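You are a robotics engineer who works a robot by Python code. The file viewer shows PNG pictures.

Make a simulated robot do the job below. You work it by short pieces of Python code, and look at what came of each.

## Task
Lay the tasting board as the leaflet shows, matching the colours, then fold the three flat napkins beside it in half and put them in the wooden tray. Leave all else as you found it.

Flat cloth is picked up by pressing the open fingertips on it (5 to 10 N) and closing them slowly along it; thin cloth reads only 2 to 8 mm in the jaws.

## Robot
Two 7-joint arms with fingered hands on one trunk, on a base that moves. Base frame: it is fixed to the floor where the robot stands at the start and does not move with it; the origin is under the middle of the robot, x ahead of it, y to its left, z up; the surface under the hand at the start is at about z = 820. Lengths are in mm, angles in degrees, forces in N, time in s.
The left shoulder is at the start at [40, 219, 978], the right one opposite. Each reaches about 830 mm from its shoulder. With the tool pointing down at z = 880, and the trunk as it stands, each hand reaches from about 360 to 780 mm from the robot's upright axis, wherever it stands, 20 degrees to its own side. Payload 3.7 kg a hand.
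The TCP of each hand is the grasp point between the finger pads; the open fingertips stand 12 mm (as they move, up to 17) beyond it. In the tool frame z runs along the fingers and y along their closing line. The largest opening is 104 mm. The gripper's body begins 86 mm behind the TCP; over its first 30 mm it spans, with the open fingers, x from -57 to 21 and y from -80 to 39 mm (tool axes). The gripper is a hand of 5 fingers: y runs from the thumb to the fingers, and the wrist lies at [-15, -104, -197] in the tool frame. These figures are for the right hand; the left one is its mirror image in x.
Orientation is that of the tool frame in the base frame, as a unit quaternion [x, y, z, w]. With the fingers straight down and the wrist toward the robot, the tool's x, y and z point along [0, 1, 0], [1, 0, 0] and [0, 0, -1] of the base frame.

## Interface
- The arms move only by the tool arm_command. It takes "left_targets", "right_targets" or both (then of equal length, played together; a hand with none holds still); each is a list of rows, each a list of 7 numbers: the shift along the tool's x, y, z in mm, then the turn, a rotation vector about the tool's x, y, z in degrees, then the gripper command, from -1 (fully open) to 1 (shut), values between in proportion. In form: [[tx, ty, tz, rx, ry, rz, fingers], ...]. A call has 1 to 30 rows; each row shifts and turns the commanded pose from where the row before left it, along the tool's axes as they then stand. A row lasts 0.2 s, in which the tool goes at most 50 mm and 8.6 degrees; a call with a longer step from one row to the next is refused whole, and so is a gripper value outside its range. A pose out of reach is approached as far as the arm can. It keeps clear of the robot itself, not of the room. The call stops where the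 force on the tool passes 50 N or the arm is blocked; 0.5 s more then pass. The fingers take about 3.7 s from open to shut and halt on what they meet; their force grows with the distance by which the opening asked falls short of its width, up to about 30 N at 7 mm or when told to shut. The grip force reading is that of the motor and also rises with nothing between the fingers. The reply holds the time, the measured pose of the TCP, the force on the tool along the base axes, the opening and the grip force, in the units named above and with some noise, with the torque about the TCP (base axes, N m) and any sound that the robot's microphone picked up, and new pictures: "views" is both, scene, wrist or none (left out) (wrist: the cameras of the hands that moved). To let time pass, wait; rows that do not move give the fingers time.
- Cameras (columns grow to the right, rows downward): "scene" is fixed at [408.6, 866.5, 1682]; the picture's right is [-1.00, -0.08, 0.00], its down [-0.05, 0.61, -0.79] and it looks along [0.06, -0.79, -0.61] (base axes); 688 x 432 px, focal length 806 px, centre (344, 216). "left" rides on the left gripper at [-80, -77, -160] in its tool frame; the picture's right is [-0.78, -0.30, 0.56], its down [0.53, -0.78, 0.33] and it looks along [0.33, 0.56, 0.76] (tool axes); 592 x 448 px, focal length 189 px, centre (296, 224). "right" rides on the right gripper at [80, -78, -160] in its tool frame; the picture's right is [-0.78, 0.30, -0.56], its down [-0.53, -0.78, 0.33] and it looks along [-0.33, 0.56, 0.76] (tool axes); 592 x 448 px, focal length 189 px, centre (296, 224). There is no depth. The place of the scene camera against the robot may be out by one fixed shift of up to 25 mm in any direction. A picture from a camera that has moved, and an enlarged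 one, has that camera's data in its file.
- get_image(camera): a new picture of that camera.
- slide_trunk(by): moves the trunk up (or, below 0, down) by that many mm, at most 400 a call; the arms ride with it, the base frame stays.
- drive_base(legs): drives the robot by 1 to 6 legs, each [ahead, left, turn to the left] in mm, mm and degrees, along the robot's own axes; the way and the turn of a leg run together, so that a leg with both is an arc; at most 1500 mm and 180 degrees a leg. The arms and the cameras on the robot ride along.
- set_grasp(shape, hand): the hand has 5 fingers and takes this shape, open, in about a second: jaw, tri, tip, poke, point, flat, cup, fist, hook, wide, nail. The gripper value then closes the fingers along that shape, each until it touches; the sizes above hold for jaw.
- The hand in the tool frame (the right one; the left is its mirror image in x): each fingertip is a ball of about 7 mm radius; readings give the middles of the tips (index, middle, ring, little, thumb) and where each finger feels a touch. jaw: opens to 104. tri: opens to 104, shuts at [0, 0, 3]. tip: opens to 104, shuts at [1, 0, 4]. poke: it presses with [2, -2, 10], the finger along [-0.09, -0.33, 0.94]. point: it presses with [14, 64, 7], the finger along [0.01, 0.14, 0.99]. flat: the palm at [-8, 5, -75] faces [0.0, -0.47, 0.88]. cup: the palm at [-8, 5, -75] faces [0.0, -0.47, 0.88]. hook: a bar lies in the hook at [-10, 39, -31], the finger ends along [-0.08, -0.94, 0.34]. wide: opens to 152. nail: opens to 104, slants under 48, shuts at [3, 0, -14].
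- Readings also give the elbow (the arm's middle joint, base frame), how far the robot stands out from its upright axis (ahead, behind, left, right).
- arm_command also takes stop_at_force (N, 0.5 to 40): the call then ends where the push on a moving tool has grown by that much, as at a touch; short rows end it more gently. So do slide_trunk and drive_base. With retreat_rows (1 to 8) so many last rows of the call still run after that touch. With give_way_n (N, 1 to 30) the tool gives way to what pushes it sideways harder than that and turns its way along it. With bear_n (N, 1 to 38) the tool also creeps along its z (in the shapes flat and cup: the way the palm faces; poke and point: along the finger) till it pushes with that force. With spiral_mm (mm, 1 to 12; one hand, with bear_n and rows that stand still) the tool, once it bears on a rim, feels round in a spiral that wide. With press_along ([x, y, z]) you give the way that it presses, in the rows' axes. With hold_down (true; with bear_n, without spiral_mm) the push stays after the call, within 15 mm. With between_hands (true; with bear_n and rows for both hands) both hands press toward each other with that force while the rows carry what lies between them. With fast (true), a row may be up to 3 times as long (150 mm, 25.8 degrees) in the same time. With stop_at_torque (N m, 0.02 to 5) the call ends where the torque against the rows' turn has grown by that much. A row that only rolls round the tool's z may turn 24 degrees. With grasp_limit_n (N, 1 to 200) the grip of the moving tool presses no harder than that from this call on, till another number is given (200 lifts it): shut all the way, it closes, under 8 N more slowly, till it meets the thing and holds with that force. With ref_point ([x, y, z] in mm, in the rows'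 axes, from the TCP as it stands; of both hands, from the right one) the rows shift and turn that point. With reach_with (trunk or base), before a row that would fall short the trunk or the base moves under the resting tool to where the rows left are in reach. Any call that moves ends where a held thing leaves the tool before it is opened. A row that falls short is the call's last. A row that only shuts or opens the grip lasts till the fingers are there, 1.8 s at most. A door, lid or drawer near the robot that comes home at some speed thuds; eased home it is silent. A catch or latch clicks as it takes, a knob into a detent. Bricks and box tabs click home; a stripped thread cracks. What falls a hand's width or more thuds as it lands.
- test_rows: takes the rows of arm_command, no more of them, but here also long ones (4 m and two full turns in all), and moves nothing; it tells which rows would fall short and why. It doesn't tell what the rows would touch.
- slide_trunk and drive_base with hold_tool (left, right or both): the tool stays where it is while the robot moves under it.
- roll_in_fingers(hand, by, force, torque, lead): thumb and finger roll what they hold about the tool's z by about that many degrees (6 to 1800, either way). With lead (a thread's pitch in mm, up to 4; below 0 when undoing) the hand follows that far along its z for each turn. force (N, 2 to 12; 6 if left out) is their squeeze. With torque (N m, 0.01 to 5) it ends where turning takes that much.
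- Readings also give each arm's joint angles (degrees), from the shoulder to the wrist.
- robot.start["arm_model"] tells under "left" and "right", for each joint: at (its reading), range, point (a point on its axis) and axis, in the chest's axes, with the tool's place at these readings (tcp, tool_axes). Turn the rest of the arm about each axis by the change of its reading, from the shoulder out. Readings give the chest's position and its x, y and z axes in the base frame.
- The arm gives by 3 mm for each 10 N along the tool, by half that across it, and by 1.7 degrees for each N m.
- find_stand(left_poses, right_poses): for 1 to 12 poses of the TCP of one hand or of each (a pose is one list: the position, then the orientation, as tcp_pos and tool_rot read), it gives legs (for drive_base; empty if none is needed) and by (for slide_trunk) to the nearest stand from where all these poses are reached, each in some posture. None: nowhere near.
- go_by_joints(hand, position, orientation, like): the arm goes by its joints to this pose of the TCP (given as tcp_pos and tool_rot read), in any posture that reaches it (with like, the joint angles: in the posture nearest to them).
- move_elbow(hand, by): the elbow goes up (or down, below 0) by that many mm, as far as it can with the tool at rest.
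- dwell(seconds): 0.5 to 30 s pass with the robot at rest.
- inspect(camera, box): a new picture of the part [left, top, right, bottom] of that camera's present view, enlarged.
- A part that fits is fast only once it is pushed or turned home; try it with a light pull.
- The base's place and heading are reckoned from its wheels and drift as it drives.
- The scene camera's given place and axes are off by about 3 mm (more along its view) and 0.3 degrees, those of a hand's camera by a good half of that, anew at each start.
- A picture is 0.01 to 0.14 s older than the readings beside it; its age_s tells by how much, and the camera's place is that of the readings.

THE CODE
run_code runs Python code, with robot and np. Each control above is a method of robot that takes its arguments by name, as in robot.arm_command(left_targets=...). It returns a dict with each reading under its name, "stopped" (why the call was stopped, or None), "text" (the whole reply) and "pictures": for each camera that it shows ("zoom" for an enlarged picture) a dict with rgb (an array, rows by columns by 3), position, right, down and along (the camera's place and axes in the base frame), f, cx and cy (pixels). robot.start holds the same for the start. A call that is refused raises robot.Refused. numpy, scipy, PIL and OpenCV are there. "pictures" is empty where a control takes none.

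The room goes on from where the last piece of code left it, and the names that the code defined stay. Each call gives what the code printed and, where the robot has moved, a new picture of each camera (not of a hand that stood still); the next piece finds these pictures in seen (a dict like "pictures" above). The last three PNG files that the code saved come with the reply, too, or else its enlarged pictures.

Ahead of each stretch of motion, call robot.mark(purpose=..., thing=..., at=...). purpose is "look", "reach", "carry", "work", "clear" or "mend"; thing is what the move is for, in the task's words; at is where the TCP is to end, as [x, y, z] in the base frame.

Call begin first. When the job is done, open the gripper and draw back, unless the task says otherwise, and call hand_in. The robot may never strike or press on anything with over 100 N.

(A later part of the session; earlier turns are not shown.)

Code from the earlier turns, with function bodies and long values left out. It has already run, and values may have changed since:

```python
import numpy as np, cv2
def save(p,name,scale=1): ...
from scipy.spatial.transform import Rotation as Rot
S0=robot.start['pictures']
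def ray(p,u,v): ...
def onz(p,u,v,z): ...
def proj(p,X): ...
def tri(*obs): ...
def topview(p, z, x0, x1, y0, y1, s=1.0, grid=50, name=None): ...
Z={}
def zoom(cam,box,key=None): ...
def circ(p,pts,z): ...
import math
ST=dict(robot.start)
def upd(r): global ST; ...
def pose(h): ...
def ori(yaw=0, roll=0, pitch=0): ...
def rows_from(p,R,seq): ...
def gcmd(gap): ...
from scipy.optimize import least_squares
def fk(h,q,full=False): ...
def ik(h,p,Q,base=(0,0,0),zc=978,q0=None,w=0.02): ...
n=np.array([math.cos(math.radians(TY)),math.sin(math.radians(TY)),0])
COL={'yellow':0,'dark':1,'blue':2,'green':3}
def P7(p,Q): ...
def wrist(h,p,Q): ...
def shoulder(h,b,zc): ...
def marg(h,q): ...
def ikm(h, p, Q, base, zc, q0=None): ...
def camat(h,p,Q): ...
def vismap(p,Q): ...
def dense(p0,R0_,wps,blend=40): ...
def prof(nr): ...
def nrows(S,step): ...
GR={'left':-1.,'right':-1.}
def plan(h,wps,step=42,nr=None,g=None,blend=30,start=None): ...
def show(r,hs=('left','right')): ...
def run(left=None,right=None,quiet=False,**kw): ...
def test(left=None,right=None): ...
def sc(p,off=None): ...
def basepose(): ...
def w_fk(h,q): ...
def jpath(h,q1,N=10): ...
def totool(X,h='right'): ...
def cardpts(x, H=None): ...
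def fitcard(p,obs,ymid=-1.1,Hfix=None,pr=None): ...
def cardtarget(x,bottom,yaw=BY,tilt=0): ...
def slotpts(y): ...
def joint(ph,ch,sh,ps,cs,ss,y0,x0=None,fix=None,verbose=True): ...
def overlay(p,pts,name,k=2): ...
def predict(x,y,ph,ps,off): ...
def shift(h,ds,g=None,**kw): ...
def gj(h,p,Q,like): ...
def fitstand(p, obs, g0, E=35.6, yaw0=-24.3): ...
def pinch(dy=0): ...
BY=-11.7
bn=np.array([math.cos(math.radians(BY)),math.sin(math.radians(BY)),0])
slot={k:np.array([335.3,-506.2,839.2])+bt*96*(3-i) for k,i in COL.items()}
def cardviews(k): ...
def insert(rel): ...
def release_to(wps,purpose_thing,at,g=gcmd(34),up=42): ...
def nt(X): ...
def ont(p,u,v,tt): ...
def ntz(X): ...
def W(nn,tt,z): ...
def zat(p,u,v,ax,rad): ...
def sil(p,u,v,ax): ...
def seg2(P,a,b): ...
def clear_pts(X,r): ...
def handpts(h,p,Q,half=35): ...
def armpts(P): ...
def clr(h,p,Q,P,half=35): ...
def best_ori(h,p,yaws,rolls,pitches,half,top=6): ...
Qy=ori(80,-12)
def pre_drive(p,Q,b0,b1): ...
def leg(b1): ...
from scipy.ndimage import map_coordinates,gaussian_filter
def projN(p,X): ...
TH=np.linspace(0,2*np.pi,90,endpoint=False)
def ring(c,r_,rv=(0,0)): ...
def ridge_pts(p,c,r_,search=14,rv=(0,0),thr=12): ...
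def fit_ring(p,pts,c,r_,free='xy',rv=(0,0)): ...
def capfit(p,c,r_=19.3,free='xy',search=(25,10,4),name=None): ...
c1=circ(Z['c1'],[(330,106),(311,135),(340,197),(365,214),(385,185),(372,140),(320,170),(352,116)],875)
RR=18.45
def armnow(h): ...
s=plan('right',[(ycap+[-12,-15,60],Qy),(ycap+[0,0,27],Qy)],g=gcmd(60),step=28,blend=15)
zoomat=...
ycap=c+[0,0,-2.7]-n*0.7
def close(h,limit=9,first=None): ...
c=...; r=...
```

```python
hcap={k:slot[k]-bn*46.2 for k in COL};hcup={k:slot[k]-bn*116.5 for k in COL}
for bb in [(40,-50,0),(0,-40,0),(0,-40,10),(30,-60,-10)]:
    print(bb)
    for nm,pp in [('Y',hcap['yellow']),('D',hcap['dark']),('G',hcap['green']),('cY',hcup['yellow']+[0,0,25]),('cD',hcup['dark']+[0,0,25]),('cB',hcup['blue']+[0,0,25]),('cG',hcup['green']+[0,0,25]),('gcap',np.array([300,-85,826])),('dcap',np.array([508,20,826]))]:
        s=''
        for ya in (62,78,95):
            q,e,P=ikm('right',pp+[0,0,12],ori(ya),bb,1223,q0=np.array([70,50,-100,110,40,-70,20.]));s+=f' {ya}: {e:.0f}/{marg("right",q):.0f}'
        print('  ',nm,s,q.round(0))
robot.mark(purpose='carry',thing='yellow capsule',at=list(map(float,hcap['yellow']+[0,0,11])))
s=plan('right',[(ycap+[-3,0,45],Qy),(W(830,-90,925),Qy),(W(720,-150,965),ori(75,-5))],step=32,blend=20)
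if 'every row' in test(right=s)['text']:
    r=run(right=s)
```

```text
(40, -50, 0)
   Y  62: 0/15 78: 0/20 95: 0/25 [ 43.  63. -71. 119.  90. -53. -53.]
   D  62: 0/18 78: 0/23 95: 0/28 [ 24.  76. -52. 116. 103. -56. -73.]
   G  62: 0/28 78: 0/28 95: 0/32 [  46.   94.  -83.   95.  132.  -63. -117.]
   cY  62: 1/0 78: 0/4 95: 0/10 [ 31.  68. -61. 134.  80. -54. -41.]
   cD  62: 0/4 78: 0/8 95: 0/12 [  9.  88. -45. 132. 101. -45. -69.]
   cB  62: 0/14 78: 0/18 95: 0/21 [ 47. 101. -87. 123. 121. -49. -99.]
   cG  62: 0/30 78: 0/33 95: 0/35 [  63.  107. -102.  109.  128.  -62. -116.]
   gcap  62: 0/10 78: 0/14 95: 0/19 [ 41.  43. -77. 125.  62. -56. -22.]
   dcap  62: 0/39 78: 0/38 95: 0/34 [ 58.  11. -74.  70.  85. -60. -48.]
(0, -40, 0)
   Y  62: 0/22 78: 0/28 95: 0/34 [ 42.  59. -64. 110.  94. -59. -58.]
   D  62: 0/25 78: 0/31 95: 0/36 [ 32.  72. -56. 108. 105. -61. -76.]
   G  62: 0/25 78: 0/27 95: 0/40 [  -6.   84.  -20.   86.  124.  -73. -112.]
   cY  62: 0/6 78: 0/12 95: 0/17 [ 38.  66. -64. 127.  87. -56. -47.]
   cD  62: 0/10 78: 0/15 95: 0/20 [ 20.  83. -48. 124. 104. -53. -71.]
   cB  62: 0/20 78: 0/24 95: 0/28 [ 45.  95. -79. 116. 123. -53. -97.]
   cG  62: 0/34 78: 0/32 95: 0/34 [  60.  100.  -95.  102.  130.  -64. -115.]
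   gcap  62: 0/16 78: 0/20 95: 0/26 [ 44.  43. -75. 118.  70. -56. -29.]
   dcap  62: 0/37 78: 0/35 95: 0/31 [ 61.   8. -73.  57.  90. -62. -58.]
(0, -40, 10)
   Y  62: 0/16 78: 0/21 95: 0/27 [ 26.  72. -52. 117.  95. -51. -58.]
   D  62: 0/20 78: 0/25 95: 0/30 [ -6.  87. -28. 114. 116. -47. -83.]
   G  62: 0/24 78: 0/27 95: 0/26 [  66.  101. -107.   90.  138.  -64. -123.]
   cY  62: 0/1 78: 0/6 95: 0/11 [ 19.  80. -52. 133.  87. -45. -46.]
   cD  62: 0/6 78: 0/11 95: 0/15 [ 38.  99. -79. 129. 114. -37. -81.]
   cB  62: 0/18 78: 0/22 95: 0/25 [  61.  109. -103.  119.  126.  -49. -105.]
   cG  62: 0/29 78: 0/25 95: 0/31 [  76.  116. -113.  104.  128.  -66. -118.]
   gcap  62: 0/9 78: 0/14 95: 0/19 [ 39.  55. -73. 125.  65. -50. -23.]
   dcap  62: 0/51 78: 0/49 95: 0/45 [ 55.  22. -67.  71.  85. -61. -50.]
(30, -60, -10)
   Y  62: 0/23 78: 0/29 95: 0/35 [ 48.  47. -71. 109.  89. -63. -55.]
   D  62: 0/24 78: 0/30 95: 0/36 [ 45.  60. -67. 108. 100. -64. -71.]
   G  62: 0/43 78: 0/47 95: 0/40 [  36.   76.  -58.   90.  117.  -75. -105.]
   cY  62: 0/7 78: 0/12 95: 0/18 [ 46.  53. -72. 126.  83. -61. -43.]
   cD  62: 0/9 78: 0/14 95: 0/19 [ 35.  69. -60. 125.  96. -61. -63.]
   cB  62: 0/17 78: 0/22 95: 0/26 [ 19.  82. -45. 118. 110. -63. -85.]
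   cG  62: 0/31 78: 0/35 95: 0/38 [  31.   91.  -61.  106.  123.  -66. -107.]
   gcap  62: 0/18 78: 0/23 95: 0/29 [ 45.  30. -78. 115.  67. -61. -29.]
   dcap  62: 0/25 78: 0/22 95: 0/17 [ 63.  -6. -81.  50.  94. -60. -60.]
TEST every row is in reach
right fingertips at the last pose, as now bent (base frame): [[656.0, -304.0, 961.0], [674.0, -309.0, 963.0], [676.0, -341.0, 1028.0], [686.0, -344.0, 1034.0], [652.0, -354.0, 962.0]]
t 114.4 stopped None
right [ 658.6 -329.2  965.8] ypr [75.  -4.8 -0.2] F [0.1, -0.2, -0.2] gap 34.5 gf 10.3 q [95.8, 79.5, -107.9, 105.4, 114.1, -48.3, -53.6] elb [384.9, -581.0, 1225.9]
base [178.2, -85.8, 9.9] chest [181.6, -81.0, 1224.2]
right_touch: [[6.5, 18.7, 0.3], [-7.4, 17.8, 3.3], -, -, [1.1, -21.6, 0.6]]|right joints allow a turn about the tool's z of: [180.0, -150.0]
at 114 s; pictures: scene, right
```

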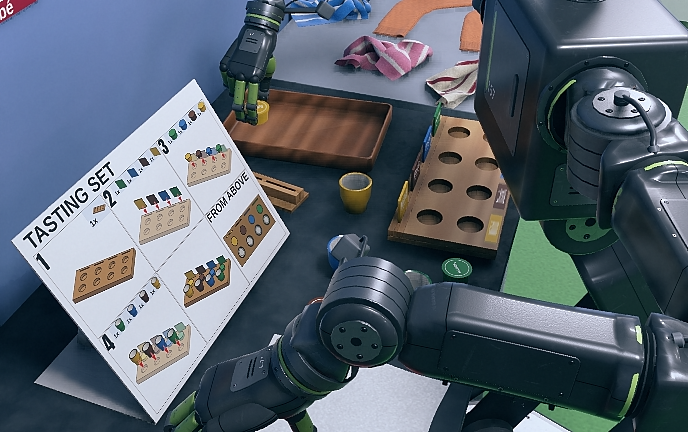

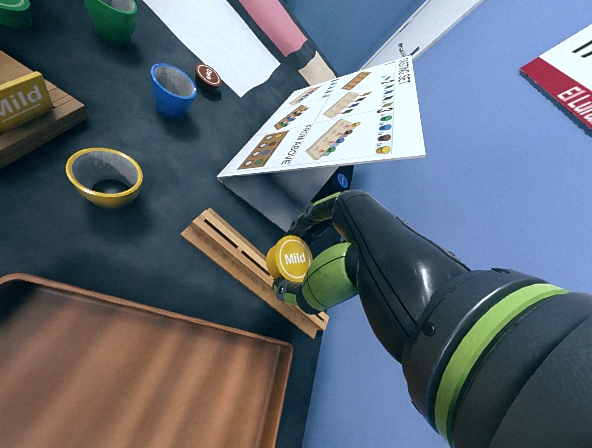

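```python
def inhand(h,guess=(0,0,-7),name=None):
    p_,R_=pose(h);c0=p_+R_.apply(guess);p=zoomat(h,c0,key='ih')
    nz=R_.apply([0,0,-1]);rv=np.degrees([-nz[1],nz[0]]);c=c0
    for i,se in enumerate((25,10,4,3)):
        pts=ridge_pts(p,c,RR,se,rv,thr=8);c,_,rv,e=fit_ring(p,pts,c,RR,'xy' if i==0 else 'xyzt',rv)
    nz=Rot.from_rotvec(np.radians([rv[0],rv[1],0])).apply([0,0,1])
    ct=R_.inv().apply(c-p_);at=R_.inv().apply(-nz)
    print('in hand: top',ct.round(1),'axis',np.round(at,3).tolist(),'n',len(pts),'err',round(e,2))
    if name:overlay(p,ring(c,RR,rv)[::3],name)
    return ct,at
def level(at,yaw):
    # tool orientation that makes tool-frame axis `at` point straight down
    Q=ori(yaw);d=Q.apply(at);ax_=np.cross(d,[0,0,-1]);return Rot.from_rotvec(ax_/max(np.linalg.norm(ax_),1e-9)*math.acos(np.clip(-d[2],-1,1)))*Q
ct,at=inhand('right')
r=upd(robot.drive_base(legs=[leg((45,-45,0))]));show(r,['right'])
Qp=level(at,78);top=hcap['yellow']+[0,0,24+12];pT=top-Qp.apply(ct)
s=plan('right',[(pT+[15,-15,75],Qp),(pT+[0,0,45],Qp),(pT,Qp)],step=35,blend=15)
if 'every row' in test(right=s)['text']:
    r=run(right=s)
    zoomat('right',hcap['yellow']+[0,0,14],55,'ph');zoomat('scene',hcap['yellow']+[0,0,14],55,'ps');
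```

```text
in hand: top [-0.1 -0.7 -7.1] axis [0.066, -0.054, 0.996] n 90 err 0.03
t 116.3 stopped None
right [ 479.  -352.4  966.2] ypr [65.5 -4.8 -0.2] F [-0.1, 0.0, 0.0] gap 34.5 gf 9.9 q [95.7, 79.5, -107.9, 105.4, 114.2, -48.2, -53.6] elb [168.0, -556.1, 1226.0]
base [45.6, -26.7, -0.0] chest [50.0, -28.2, 1224.2]
right_touch: [[7.5, 18.3, 0.6], [-6.6, 17.6, 3.9], -, -, [1.3, -21.8, 0.9]]
TEST every row is in reach
right fingertips at the last pose, as now bent (base frame): [[347.0, -192.0, 864.0], [364.0, -196.0, 865.0], [369.0, -229.0, 933.0], [380.0, -232.0, 939.0], [345.0, -241.0, 863.0]]
t 118.7 stopped None
right [ 350.5 -215.8  867.7] ypr [78.1 -3.8 -3.1] F [0.2, 0.1, 0.1] gap 34.5 gf 10.1 q [81.3, 74.2, -119.1, 128.8, 80.6, -24.8, -31.3] elb [190.9, -547.8, 1200.0]
base [45.7, -26.7, -0.0] chest [50.5, -28.3, 1224.5]
right_touch: [[6.8, 19.0, 1.7], [-6.8, 18.5, 3.0], -, -, [1.1, -22.6, 1.0]]|right joints allow a turn about the tool's z of: [0.0, -230.0]
at 119 s; pictures: scene, right, left, 238_zoom.png, 242_zoom.png, 243_zoom.png
```

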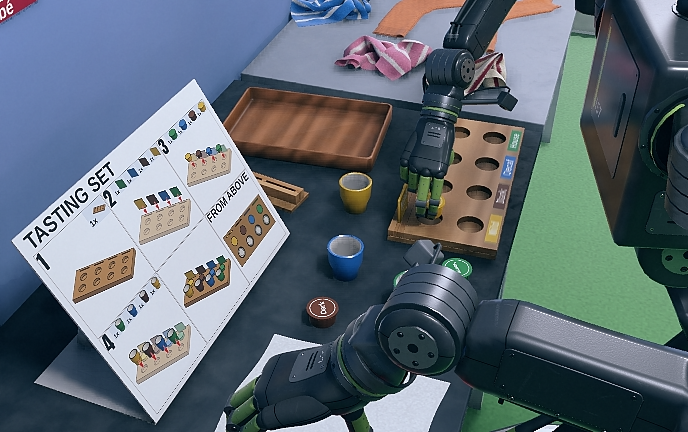

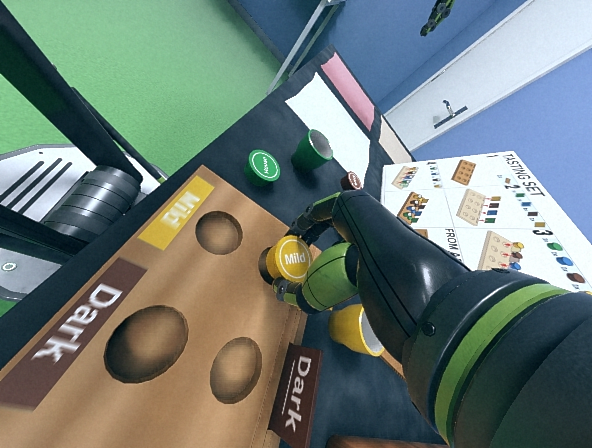

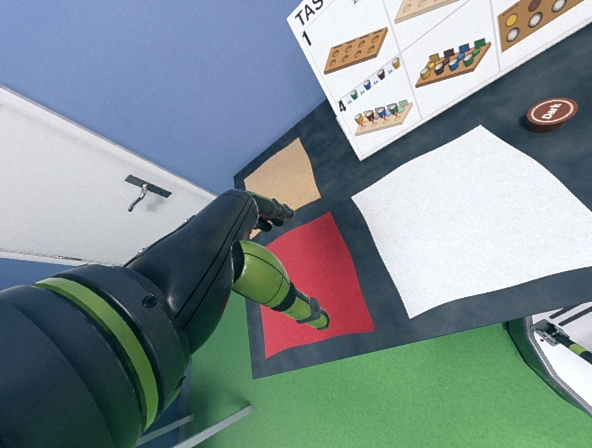

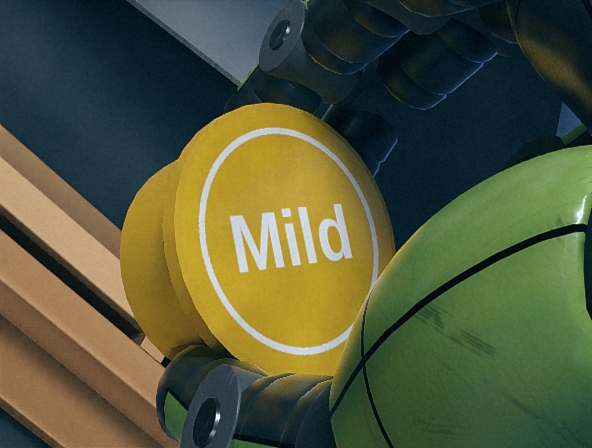

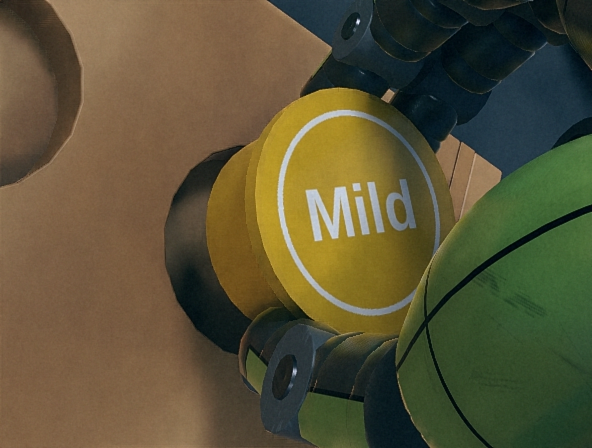

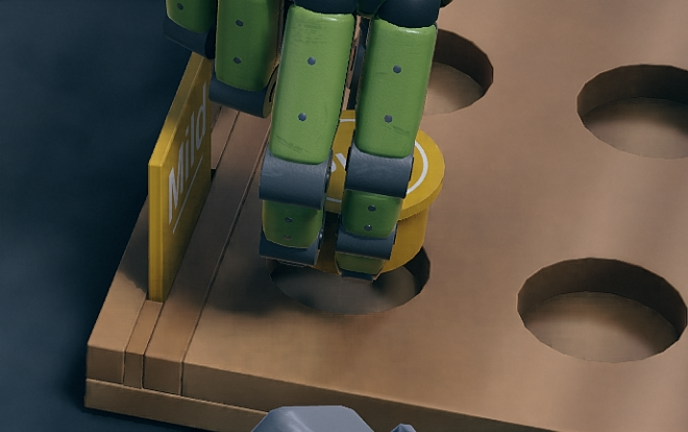

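```python
def edge_pts(p,c,r_,search,thr=2.0,sig=1.5):
    g=gaussian_filter(np.log(p['rgb'].astype(float).sum(2)+30),sig)*100
    U=projN(p,ring(c,r_));T=np.roll(U,-1,0)-np.roll(U,1,0);N=np.c_[T[:,1],-T[:,0]];N/=np.linalg.norm(N,axis=1)[:,None]
    cen=U.mean(0);N*=np.sign(((U-cen)*N).sum(1))[:,None]
    ss=np.arange(-search,search+.1,.25);out=[];Hh,Ww=g.shape
    for u,nn in zip(U,N):
        if not(5<u[0]<Ww-5 and 5<u[1]<Hh-5):continue
        f=lambda o:map_coordinates(g,[u[1]-.5+nn[1]*(ss+o),u[0]-.5+nn[0]*(ss+o)],order=1,mode='nearest')
        sc_=f(1)-f(-1);i=np.argmax(sc_)
        if sc_[i]>thr:out.append(u+nn*ss[i])
    return np.array(out).reshape(-1,2)
HR,ROWD=22.6,70.2
def holexy(v,k,row):
    a=np.array([-math.sin(math.radians(v[3])),math.cos(math.radians(v[3])),0]);b_=np.array([a[1],-a[0],0])
    return np.array(v[:3])-a*95.9*COL[k]-b_*(v[5] if row=='cup' else 0)
def boardfit(h,holes,manual=(),name='a.png',searches=(22,9,4)):
    v=np.r_[hcap['yellow'],BY,HR,ROWD];pics={}
    for k,row in holes:
        X=holexy(v,k,row);U=projN(camat(h,*pose(h)),ring(X,HR+7));lo=U.min(0);hi=U.max(0)
        lo=np.maximum(lo,0);hi=np.minimum(hi,[592,448]);pics[(k,row)]=zoom(h,[*lo,*hi])
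    for se in searches:
        D=[(pics[o],edge_pts(pics[o],holexy(v,*o),v[4],se),o) for o in holes]+[(p,np.array(pts,float),o) for p,pts,o in manual]
        def f(v):
            e=[]
            for p,pts,o in D:
                X=np.array([onz(p,a,b_,v[2]) for a,b_ in pts]).reshape(-1,3);e.append(np.linalg.norm(X-holexy(v,*o),axis=1)-v[4])
            e.append([(v[4]-HR)*2,(v[5]-ROWD)*2,(v[3]-BY)*.3]);return np.concatenate(e)
        s=least_squares(f,v,loss='cauchy',f_scale=.4);v=s.x
    print('board',v.round(2).tolist(),'n',[len(d[1]) for d in D],'med',np.median(np.abs(s.fun)).round(2))
    ims=[]
    for p,pts,o in D:
        im=p['rgb'].copy()
        for u in projN(p,ring(holexy(v,*o),v[4]))[::3]:cv2.circle(im,(int(u[0]),int(u[1])),2,(255,0,0),-1)
        ims.append(im)
    while len(ims)%2:ims.append(ims[0]*0)
    save(np.vstack([np.hstack(ims[i:i+2]) for i in range(0,len(ims),2)]),name)
    return v
vb=boardfit('right',[('yellow','cup'),('dark','cap'),('dark','cup')],[(Z['ph'],[(238,146),(213,153),(190,173),(172,204),(164,240),(167,275),(180,308),(202,337),(230,352)],('yellow','cap'))])
ct,at=inhand('right');p_,R_=pose('right');bot=p_+R_.apply(ct+at*24);print('bottom - hole',bot-holexy(vb,'yellow','cap'))
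```

```text
board [352.3, -216.85, 836.06, -11.75, 22.75, 70.46] n [90, 90, 90, 9] med 0.18
in hand: top [-0.3 -0.7 -7. ] axis [0.063, -0.054, 0.997] n 90 err 0.03
bottom - hole [-2.1 -0.  14.6]
at 119 s; pictures: a.png
```

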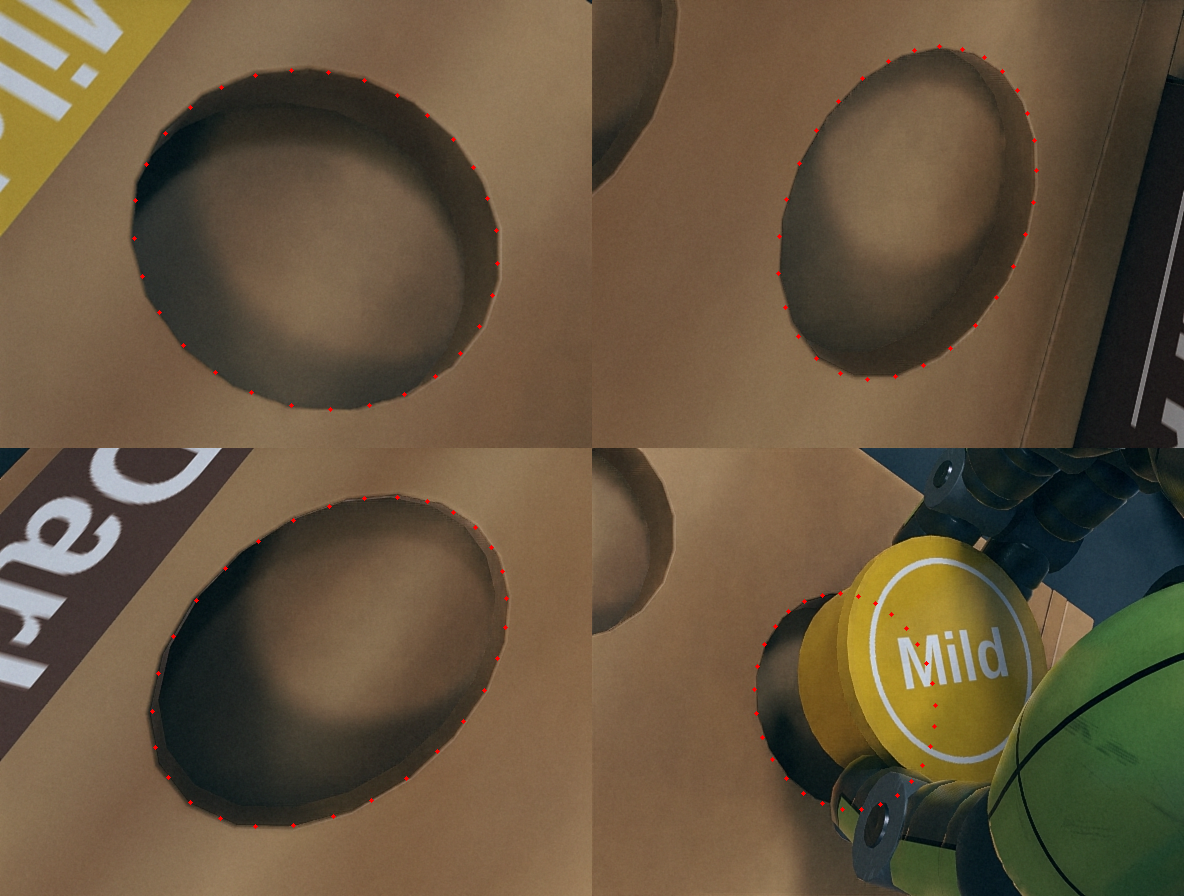

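```python
def setdown(h,off,depth,gap,thing):
    # off: bottom - hole ; depth: how far bottom goes below board top
    d=-np.array(off,float);tot=d[2]-depth
    r=shift(h,[[d[0],d[1],tot*.3],[0,0,tot*.25],[0,0,tot*.2],[0,0,tot*.15],[0,0,tot*.1]],stop_at_force=4)
    return r
r=setdown('right',bot-holexy(vb,'yellow','cap'),6,56,'yellow capsule')
zoomat('right',hcap['yellow']+[0,0,10],55,'ph');zoomat('scene',hcap['yellow']+[0,0,14],55,'ps');
```

```text
t 120.1 stopped stopped in row 4 (right hand): the force on the tool changed by as much as was asked; the commanded pose now lies on the row's line, as far along as the tool got
right [ 352.7 -216.4  854.8] ypr [78.1 -3.8 -3.1] F [0.0, 0.0, 0.2] gap 34.8 gf 9.8 q [79.5, 72.8, -119.3, 126.8, 80.0, -23.1, -31.9] elb [197.8, -545.9, 1195.1]
base [45.7, -26.7, -0.0] chest [50.7, -28.4, 1224.5]
right_touch: [[6.6, 19.6, 1.6], [-7.1, 16.7, 3.3], -, -, [0.6, -21.6, 0.6]]|right joints allow a turn about the tool's z of: [0.0, -230.0]
at 120 s; pictures: scene, right, 250_zoom.png, 251_zoom.png
```

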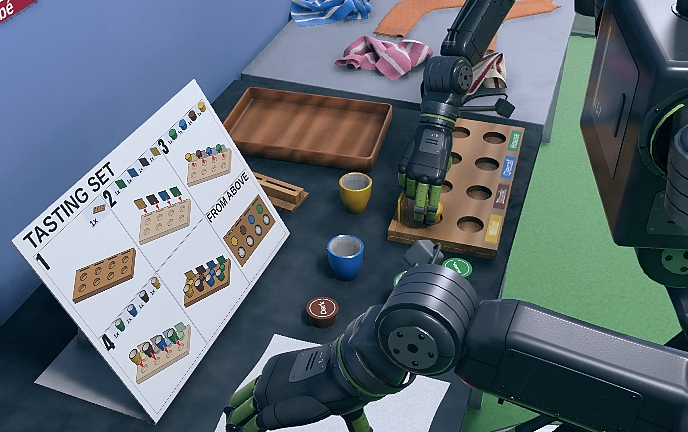

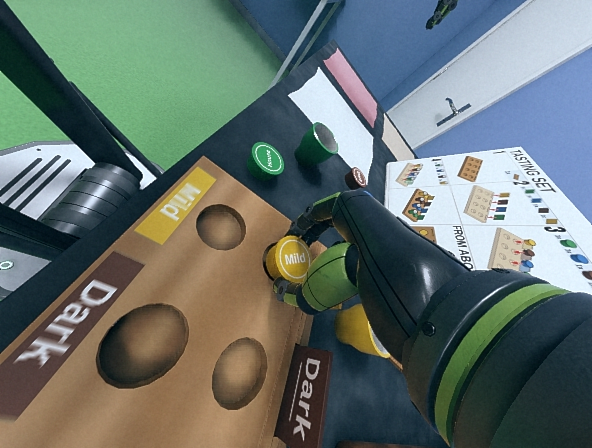

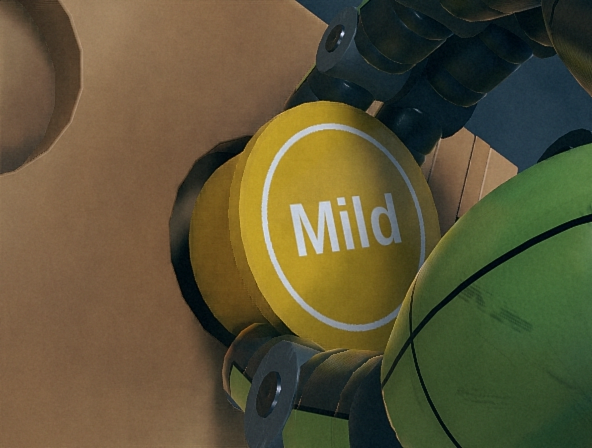

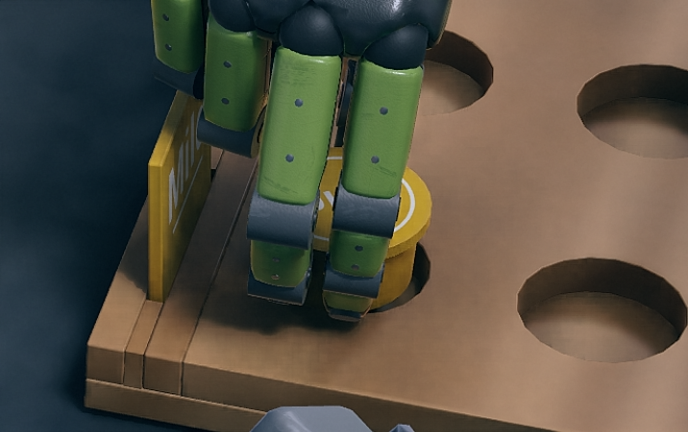

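```python
hole=[(250,136),(218,142),(195,160),(178,188),(169,222),(171,258),(182,293),(201,325),(225,346)]
foot=[(228,160),(208,178),(195,202),(190,228),(193,260),(203,290),(220,320),(236,336)]
for z in(836,838):
    print(z,circ(Z['ph'],hole,z),circ(Z['ph'],foot,z))
ct,at=inhand('right');p_,R_=pose('right');print(p_+R_.apply(ct),p_+R_.apply(ct+at*24))
for X in [p_+R_.apply(ct)]:print('scene top pred',proj(sc(Z['ps']),X),'hole pred',proj(sc(Z['ps']),holexy(vb,'yellow','cap')),proj(sc(Z['ps']),holexy(vb,'yellow','cup')))
save(Z['ph'],'a.png',2);save(Z['ps'],'b.png',2)
```

```text
836 (array([ 352.1, -216.2]), np.float64(22.51855084465909), np.float64(0.1304865174019063)) (array([ 354.8, -216. ]), np.float64(20.539106083367844), np.float64(0.19305809856312858))
838 (array([ 350.8, -217. ]), np.float64(22.251901337917364), np.float64(0.12894138398093255)) (array([ 353.5, -216.8]), np.float64(20.2958958277835), np.float64(0.19077203463704998))
in hand: top [-0.5 -0.7 -7. ] axis [0.066, -0.056, 0.996] n 90 err 0.04
[ 352.5 -217.5  861.7] [ 352.6 -217.6  837.7]
scene top pred [338.4 193.1] hole pred [333.3 269.5] [589.2 314.5]
at 120 s; pictures: a.png, b.png
```

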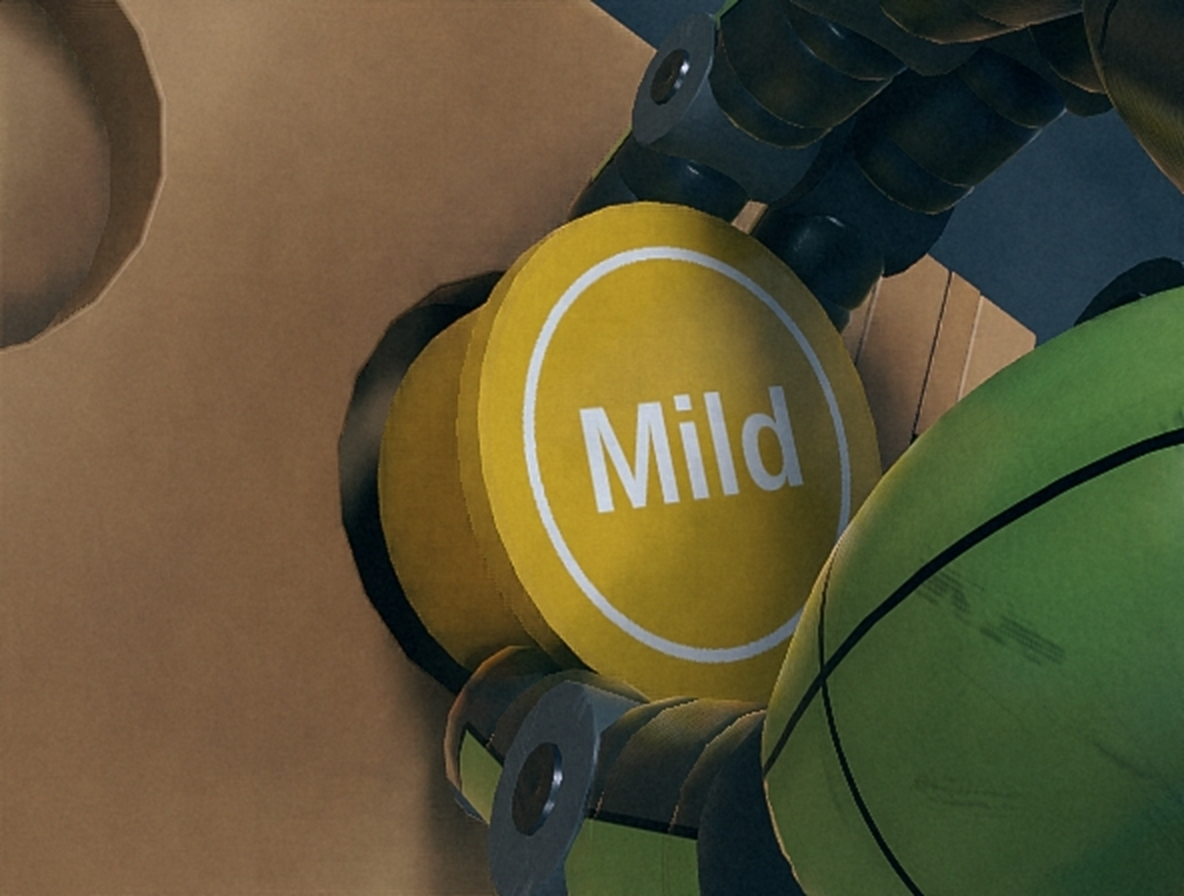

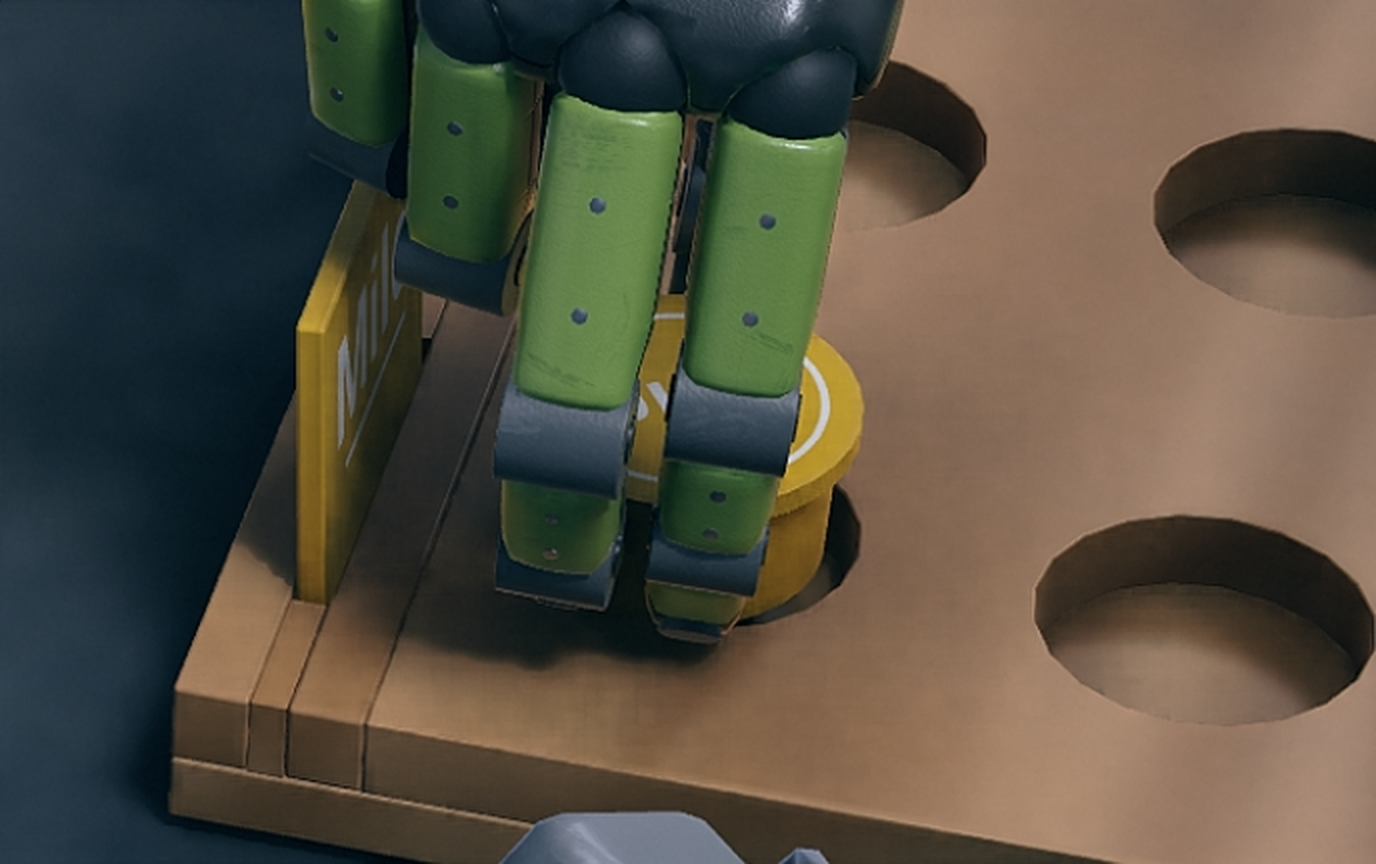

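```python
HR,ROWD,PITCH=22.5,69.8,95.0
def holexy(v,k,row):
    a=np.array([-math.sin(math.radians(v[3])),math.cos(math.radians(v[3])),0]);b_=np.array([a[1],-a[0],0])
    return np.array(v[:3])-a*PITCH*COL[k]-b_*(v[5] if row=='cup' else 0)
r=shift('right',[[-2.5,0,0.3],[0,0,-2],[0,0,-2],[0,0,-2],[0,0,-1]],stop_at_force=4)
zoomat('right',hcap['yellow']+[0,0,10],55,'ph');zoomat('scene',hcap['yellow']+[0,0,14],55,'ps');
```

```text
t 121.3 stopped stopped in row 4 (right hand): the force on the tool changed by as much as was asked; the commanded pose now lies on the row's line, as far along as the tool got
right [ 350.6 -216.4  854.7] ypr [78.1 -3.8 -3.1] F [-0.1, -0.2, 0.1] gap 34.8 gf 9.6 q [79.2, 73.1, -119.2, 127.2, 79.3, -23.1, -31.4] elb [196.1, -545.9, 1195.1]
base [45.7, -26.7, -0.0] chest [50.8, -28.4, 1224.5]
right_touch: [[7.0, 18.5, 2.6], [-7.1, 17.1, 3.3], -, -, [0.6, -22.2, 1.3]]|right joints allow a turn about the tool's z of: [0.0, -230.0]
at 121 s; pictures: scene, 255_zoom.png, 256_zoom.png
```

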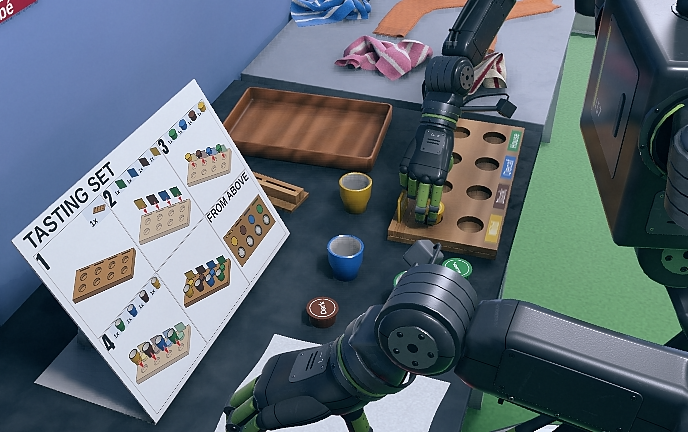

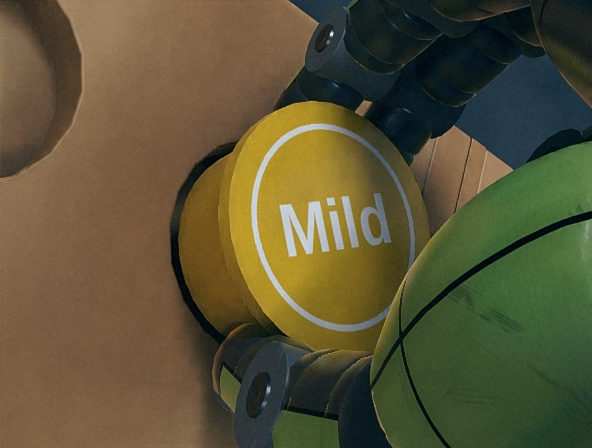

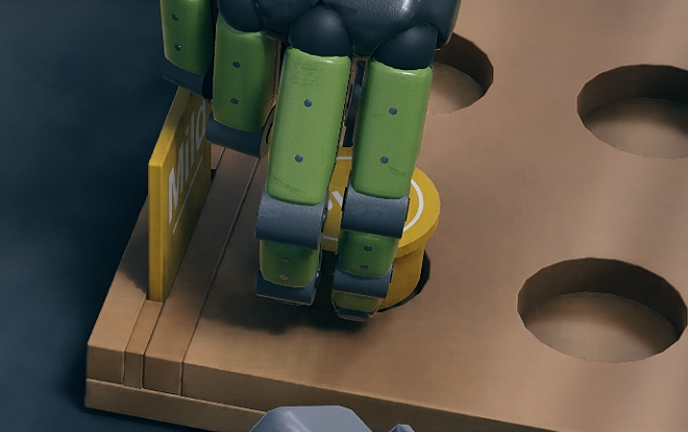

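```python
def bright(p,g=.6):return np.clip(255*(p['rgb']/255.)**g,0,255).astype(np.uint8)
save(bright(Z['ph']),'a.png',2);save(bright(Z['ps']),'b.png',2)
pl=zoom('left',[480,0,592,85],'lz')
off=np.array([17,-7])
for nm,uv in[('little',(190,92)),('ring',(240,152)),('index',(350,322))]:
    o,d=ray(sc(Z['ps']),*(np.array(uv)-off))
    print(nm,[totool(o+d*((pose('right')[0][1]+yy-o[1])/d[1])).round(0).tolist() for yy in(30,15,0,-15,-30)])
print(ST['right_fingertips'],ST['right_ft_torque'])
```

```text
little [[-45.0, 42.0, -53.0], [-47.0, 27.0, -43.0], [-49.0, 12.0, -33.0], [-52.0, -4.0, -23.0], [-54.0, -19.0, -13.0]]
ring [[-30.0, 38.0, -36.0], [-32.0, 23.0, -25.0], [-34.0, 8.0, -15.0], [-36.0, -8.0, -5.0], [-38.0, -23.0, 6.0]]
index [[5.0, 29.0, 16.0], [4.0, 13.0, 28.0], [2.0, -2.0, 39.0], [1.0, -17.0, 50.0], [-1.0, -33.0, 61.0]]
[[9.1, 23.0, 3.0], [-8.7, 22.2, 3.4], [-25.7, -4.8, -64.8], [-36.6, -6.0, -70.7], [-0.8, -27.3, 2.5]] [-0.01, -0.02, -0.02]
at 121 s; pictures: a.png, b.png
```

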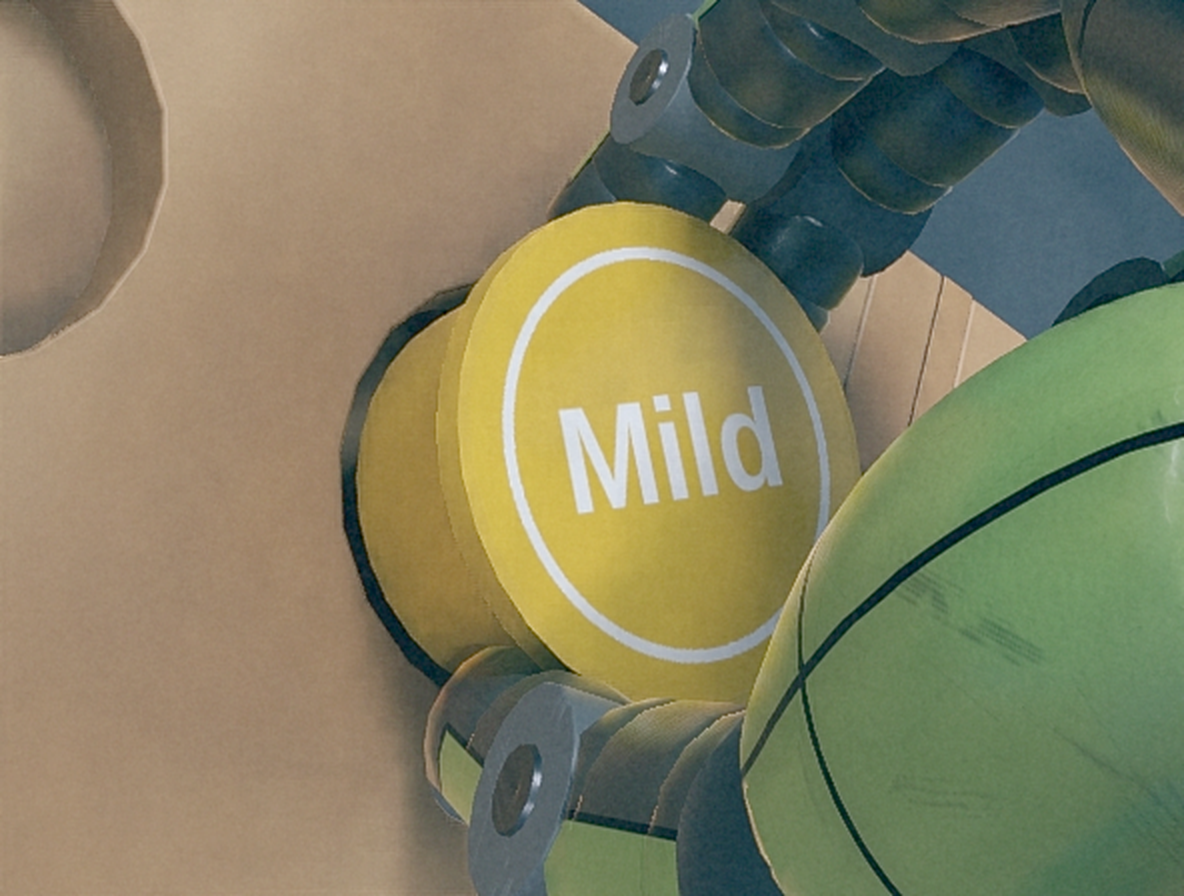

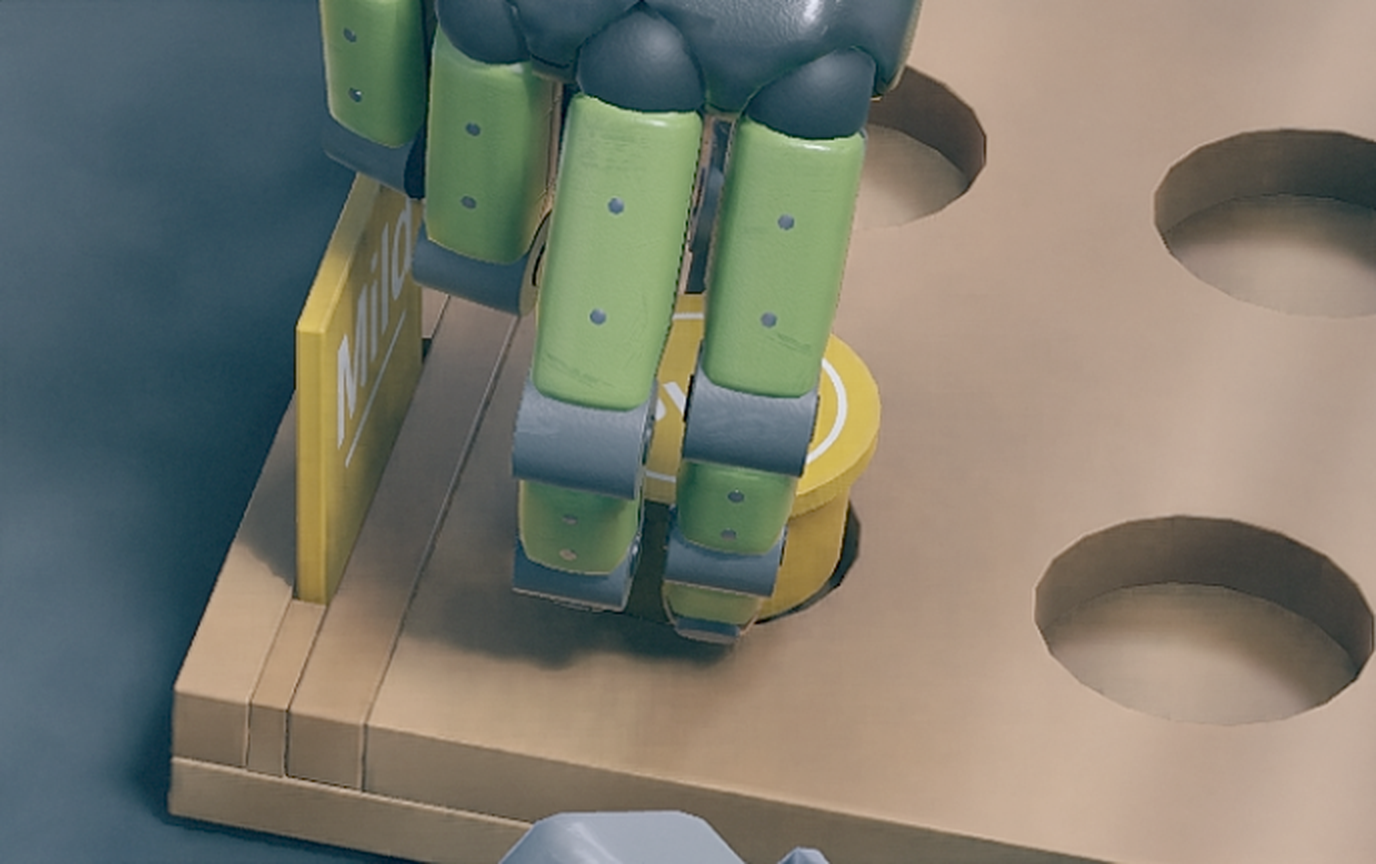

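```python
F0=np.array(ST['right_force']);T0=np.array(ST['right_ft_torque'])
p_,R_=pose('right')
r=upd(robot.arm_command(right_targets=[[0,0,0,0,0,0,1]]*4,bear_n=4,press_along=list(map(float,R_.inv().apply([0,0,-1]))),hold_down=True));show(r,['right'])
print(r['right_ft_torque'],T0,r['right_fingertips'])
zoomat('right',hcap['yellow']+[0,0,10],55,'ph');zoomat('scene',hcap['yellow']+[0,0,14],55,'ps');
```

```text
t 122.3 stopped None
right [ 350.4 -215.9  854.4] ypr [78.1 -3.9 -2.8] F [-0.4, -1.1, 4.4] gap 35.1 gf 9.9 q [79.1, 72.9, -119.2, 127.2, 78.7, -23.2, -30.7] elb [197.0, -546.0, 1195.0]
base [45.7, -26.7, -0.0] chest [50.3, -28.3, 1224.5]
left_mean force: [-0.18, 0.16, -0.17]|right_mean force: [-0.11, -0.96, 3.8]|right_still pressing with: 4|right_touch: [[7.0, 19.4, 2.4], [-7.5, 17.5, 3.0], -, -, [2.6, -24.6, 4.0]]|right joints allow a turn about the tool's z of: [0.0, -230.0]
[-0.13, 0.02, -0.03] [-0. -0. -0.] [[9.1, 23.0, 3.0], [-8.7, 22.2, 3.4], [-25.7, -4.8, -64.8], [-36.6, -6.0, -70.7], [-0.8, -27.3, 2.5]]
at 122 s; pictures: scene, 260_zoom.png, 261_zoom.png
```

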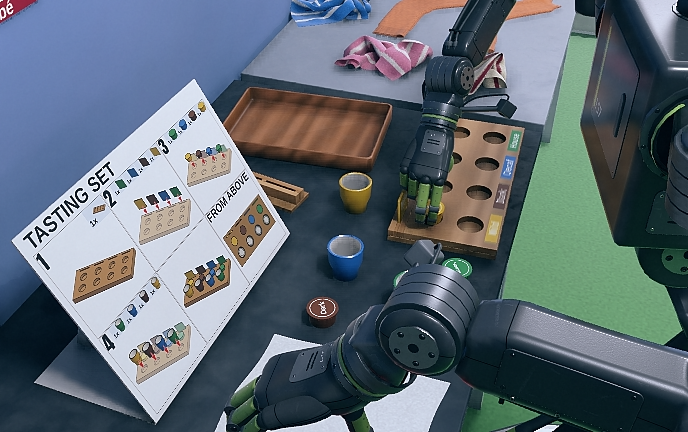

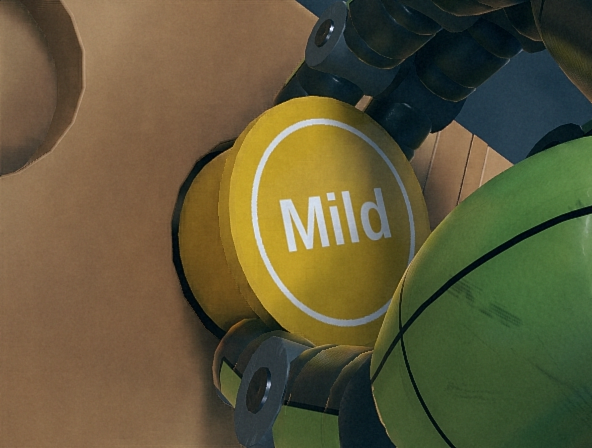

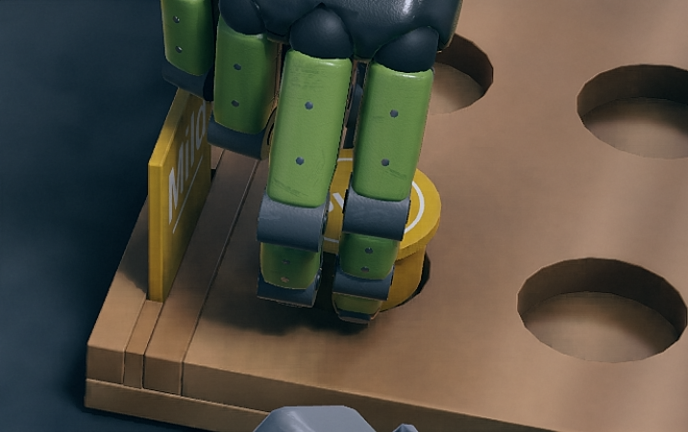

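```python
robot.mark(purpose='clear',thing='yellow capsule',at=list(map(float,pose('right')[0]+[0,0,40])))
r=shift('right',[[0,0,1.2],[0,0,0]],g=gcmd(58))
r=shift('right',[[0,0,10],[0,0,25]])
zoomat('right',hcap['yellow']+[0,0,10],55,'ph');zoomat('scene',hcap['yellow']+[0,0,14],55,'ps');
c,_,rv=capfit(Z['ph'],hcap['yellow']+[0,0,12],RR,'xyzt')
```

```text
t 123.2 stopped None
right [ 350.1 -215.2  855.2] ypr [78.1 -3.8 -3.1] F [0.3, 0.5, 0.6] gap 54.5 gf 0.0 q [79.1, 73.0, -119.1, 127.3, 78.9, -23.1, -30.9] elb [196.0, -546.0, 1195.0]
base [45.7, -26.7, -0.0] chest [50.5, -28.2, 1224.5]
right_touch: [-, -, -, -, [3.6, -42.3, 10.8]]|right joints allow a turn about the tool's z of: [0.0, -230.0]
t 124.2 stopped None
right [ 350.3 -215.6  889.5] ypr [78.  -3.8 -3.1] F [0.2, -0.1, -0.3] gap 57.7 gf 0.0 q [82.9, 76.3, -116.4, 131.3, 82.9, -28.5, -31.4] elb [180.8, -552.1, 1205.0]
base [45.7, -26.7, -0.0] chest [50.6, -28.4, 1224.5]
right joints allow a turn about the tool's z of: [0.0, -230.0]
ring [ 351.7 -216.4  852.7] 18.45 [-0.1 -0.3] n 90 err 0.02 nt [ 395. -120.]
at 124 s; pictures: scene, right, 265_zoom.png, 266_zoom.png
```

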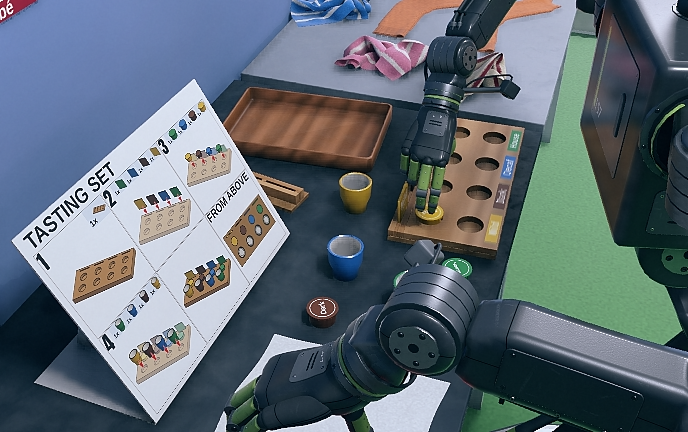

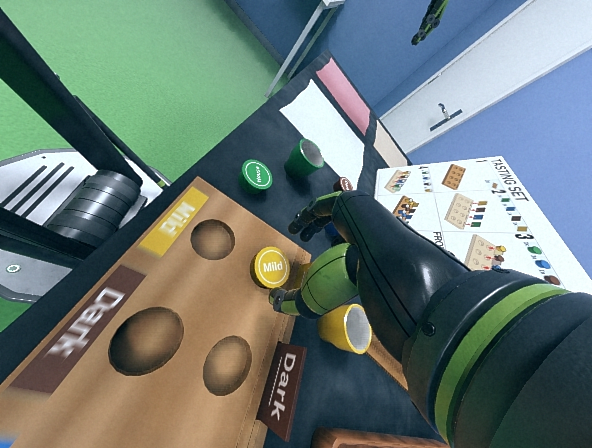

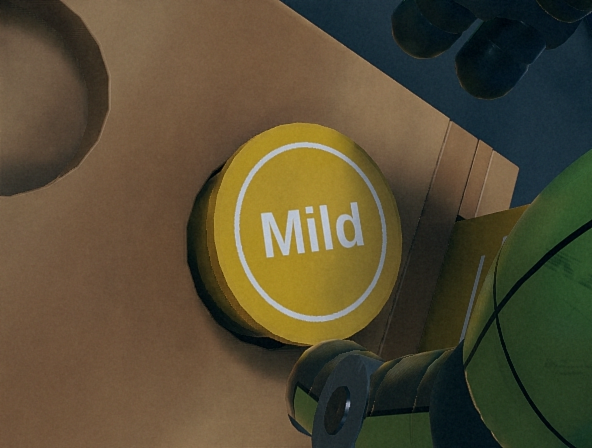

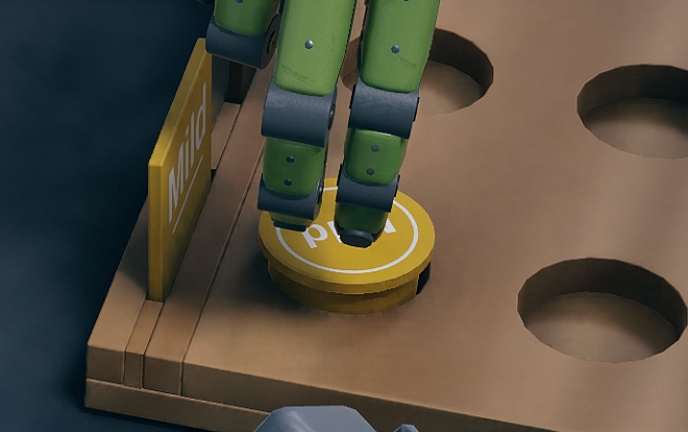

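```python
ymild=c.copy()
p=zoomat('right',(300,-85,839),40,'c1');gc,_,_=capfit(p,(300,-85,839),RR,'xy',search=(40,20,8,4),name='a.png')
p=zoomat('scene',(300,-85,830),45,'c2')
vb=boardfit('right',[('yellow','cup'),('dark','cap'),('dark','cup')],name='b.png')
Qc=ori(78,0)
robot.mark(purpose='reach',thing='green capsule',at=list(map(float,gc)))
s=plan('right',[(gc+[15,-50,62],Qc),(gc+[0,0,50],Qc),(gc+[0,0,25],Qc)],g=gcmd(62),step=30,blend=15)
test(right=s+[(gc,Qc,gcmd(62))]);
```

```text
ring [309.  -90.4 839. ] 18.45 [0 0] n 90 err 0.11 nt [322.  -9.]
board [351.94, -217.4, 837.32, -11.82, 22.55, 69.78] n [90, 90, 90] med 0.18
TEST every row is in reach
right fingertips at the last pose, as now bent (base frame): [[308.0, -54.0, 835.0], [325.0, -58.0, 835.0], [332.0, -103.0, 895.0], [343.0, -106.0, 901.0], [301.0, -127.0, 836.0]]
at 124 s; pictures: scene, a.png, b.png
```

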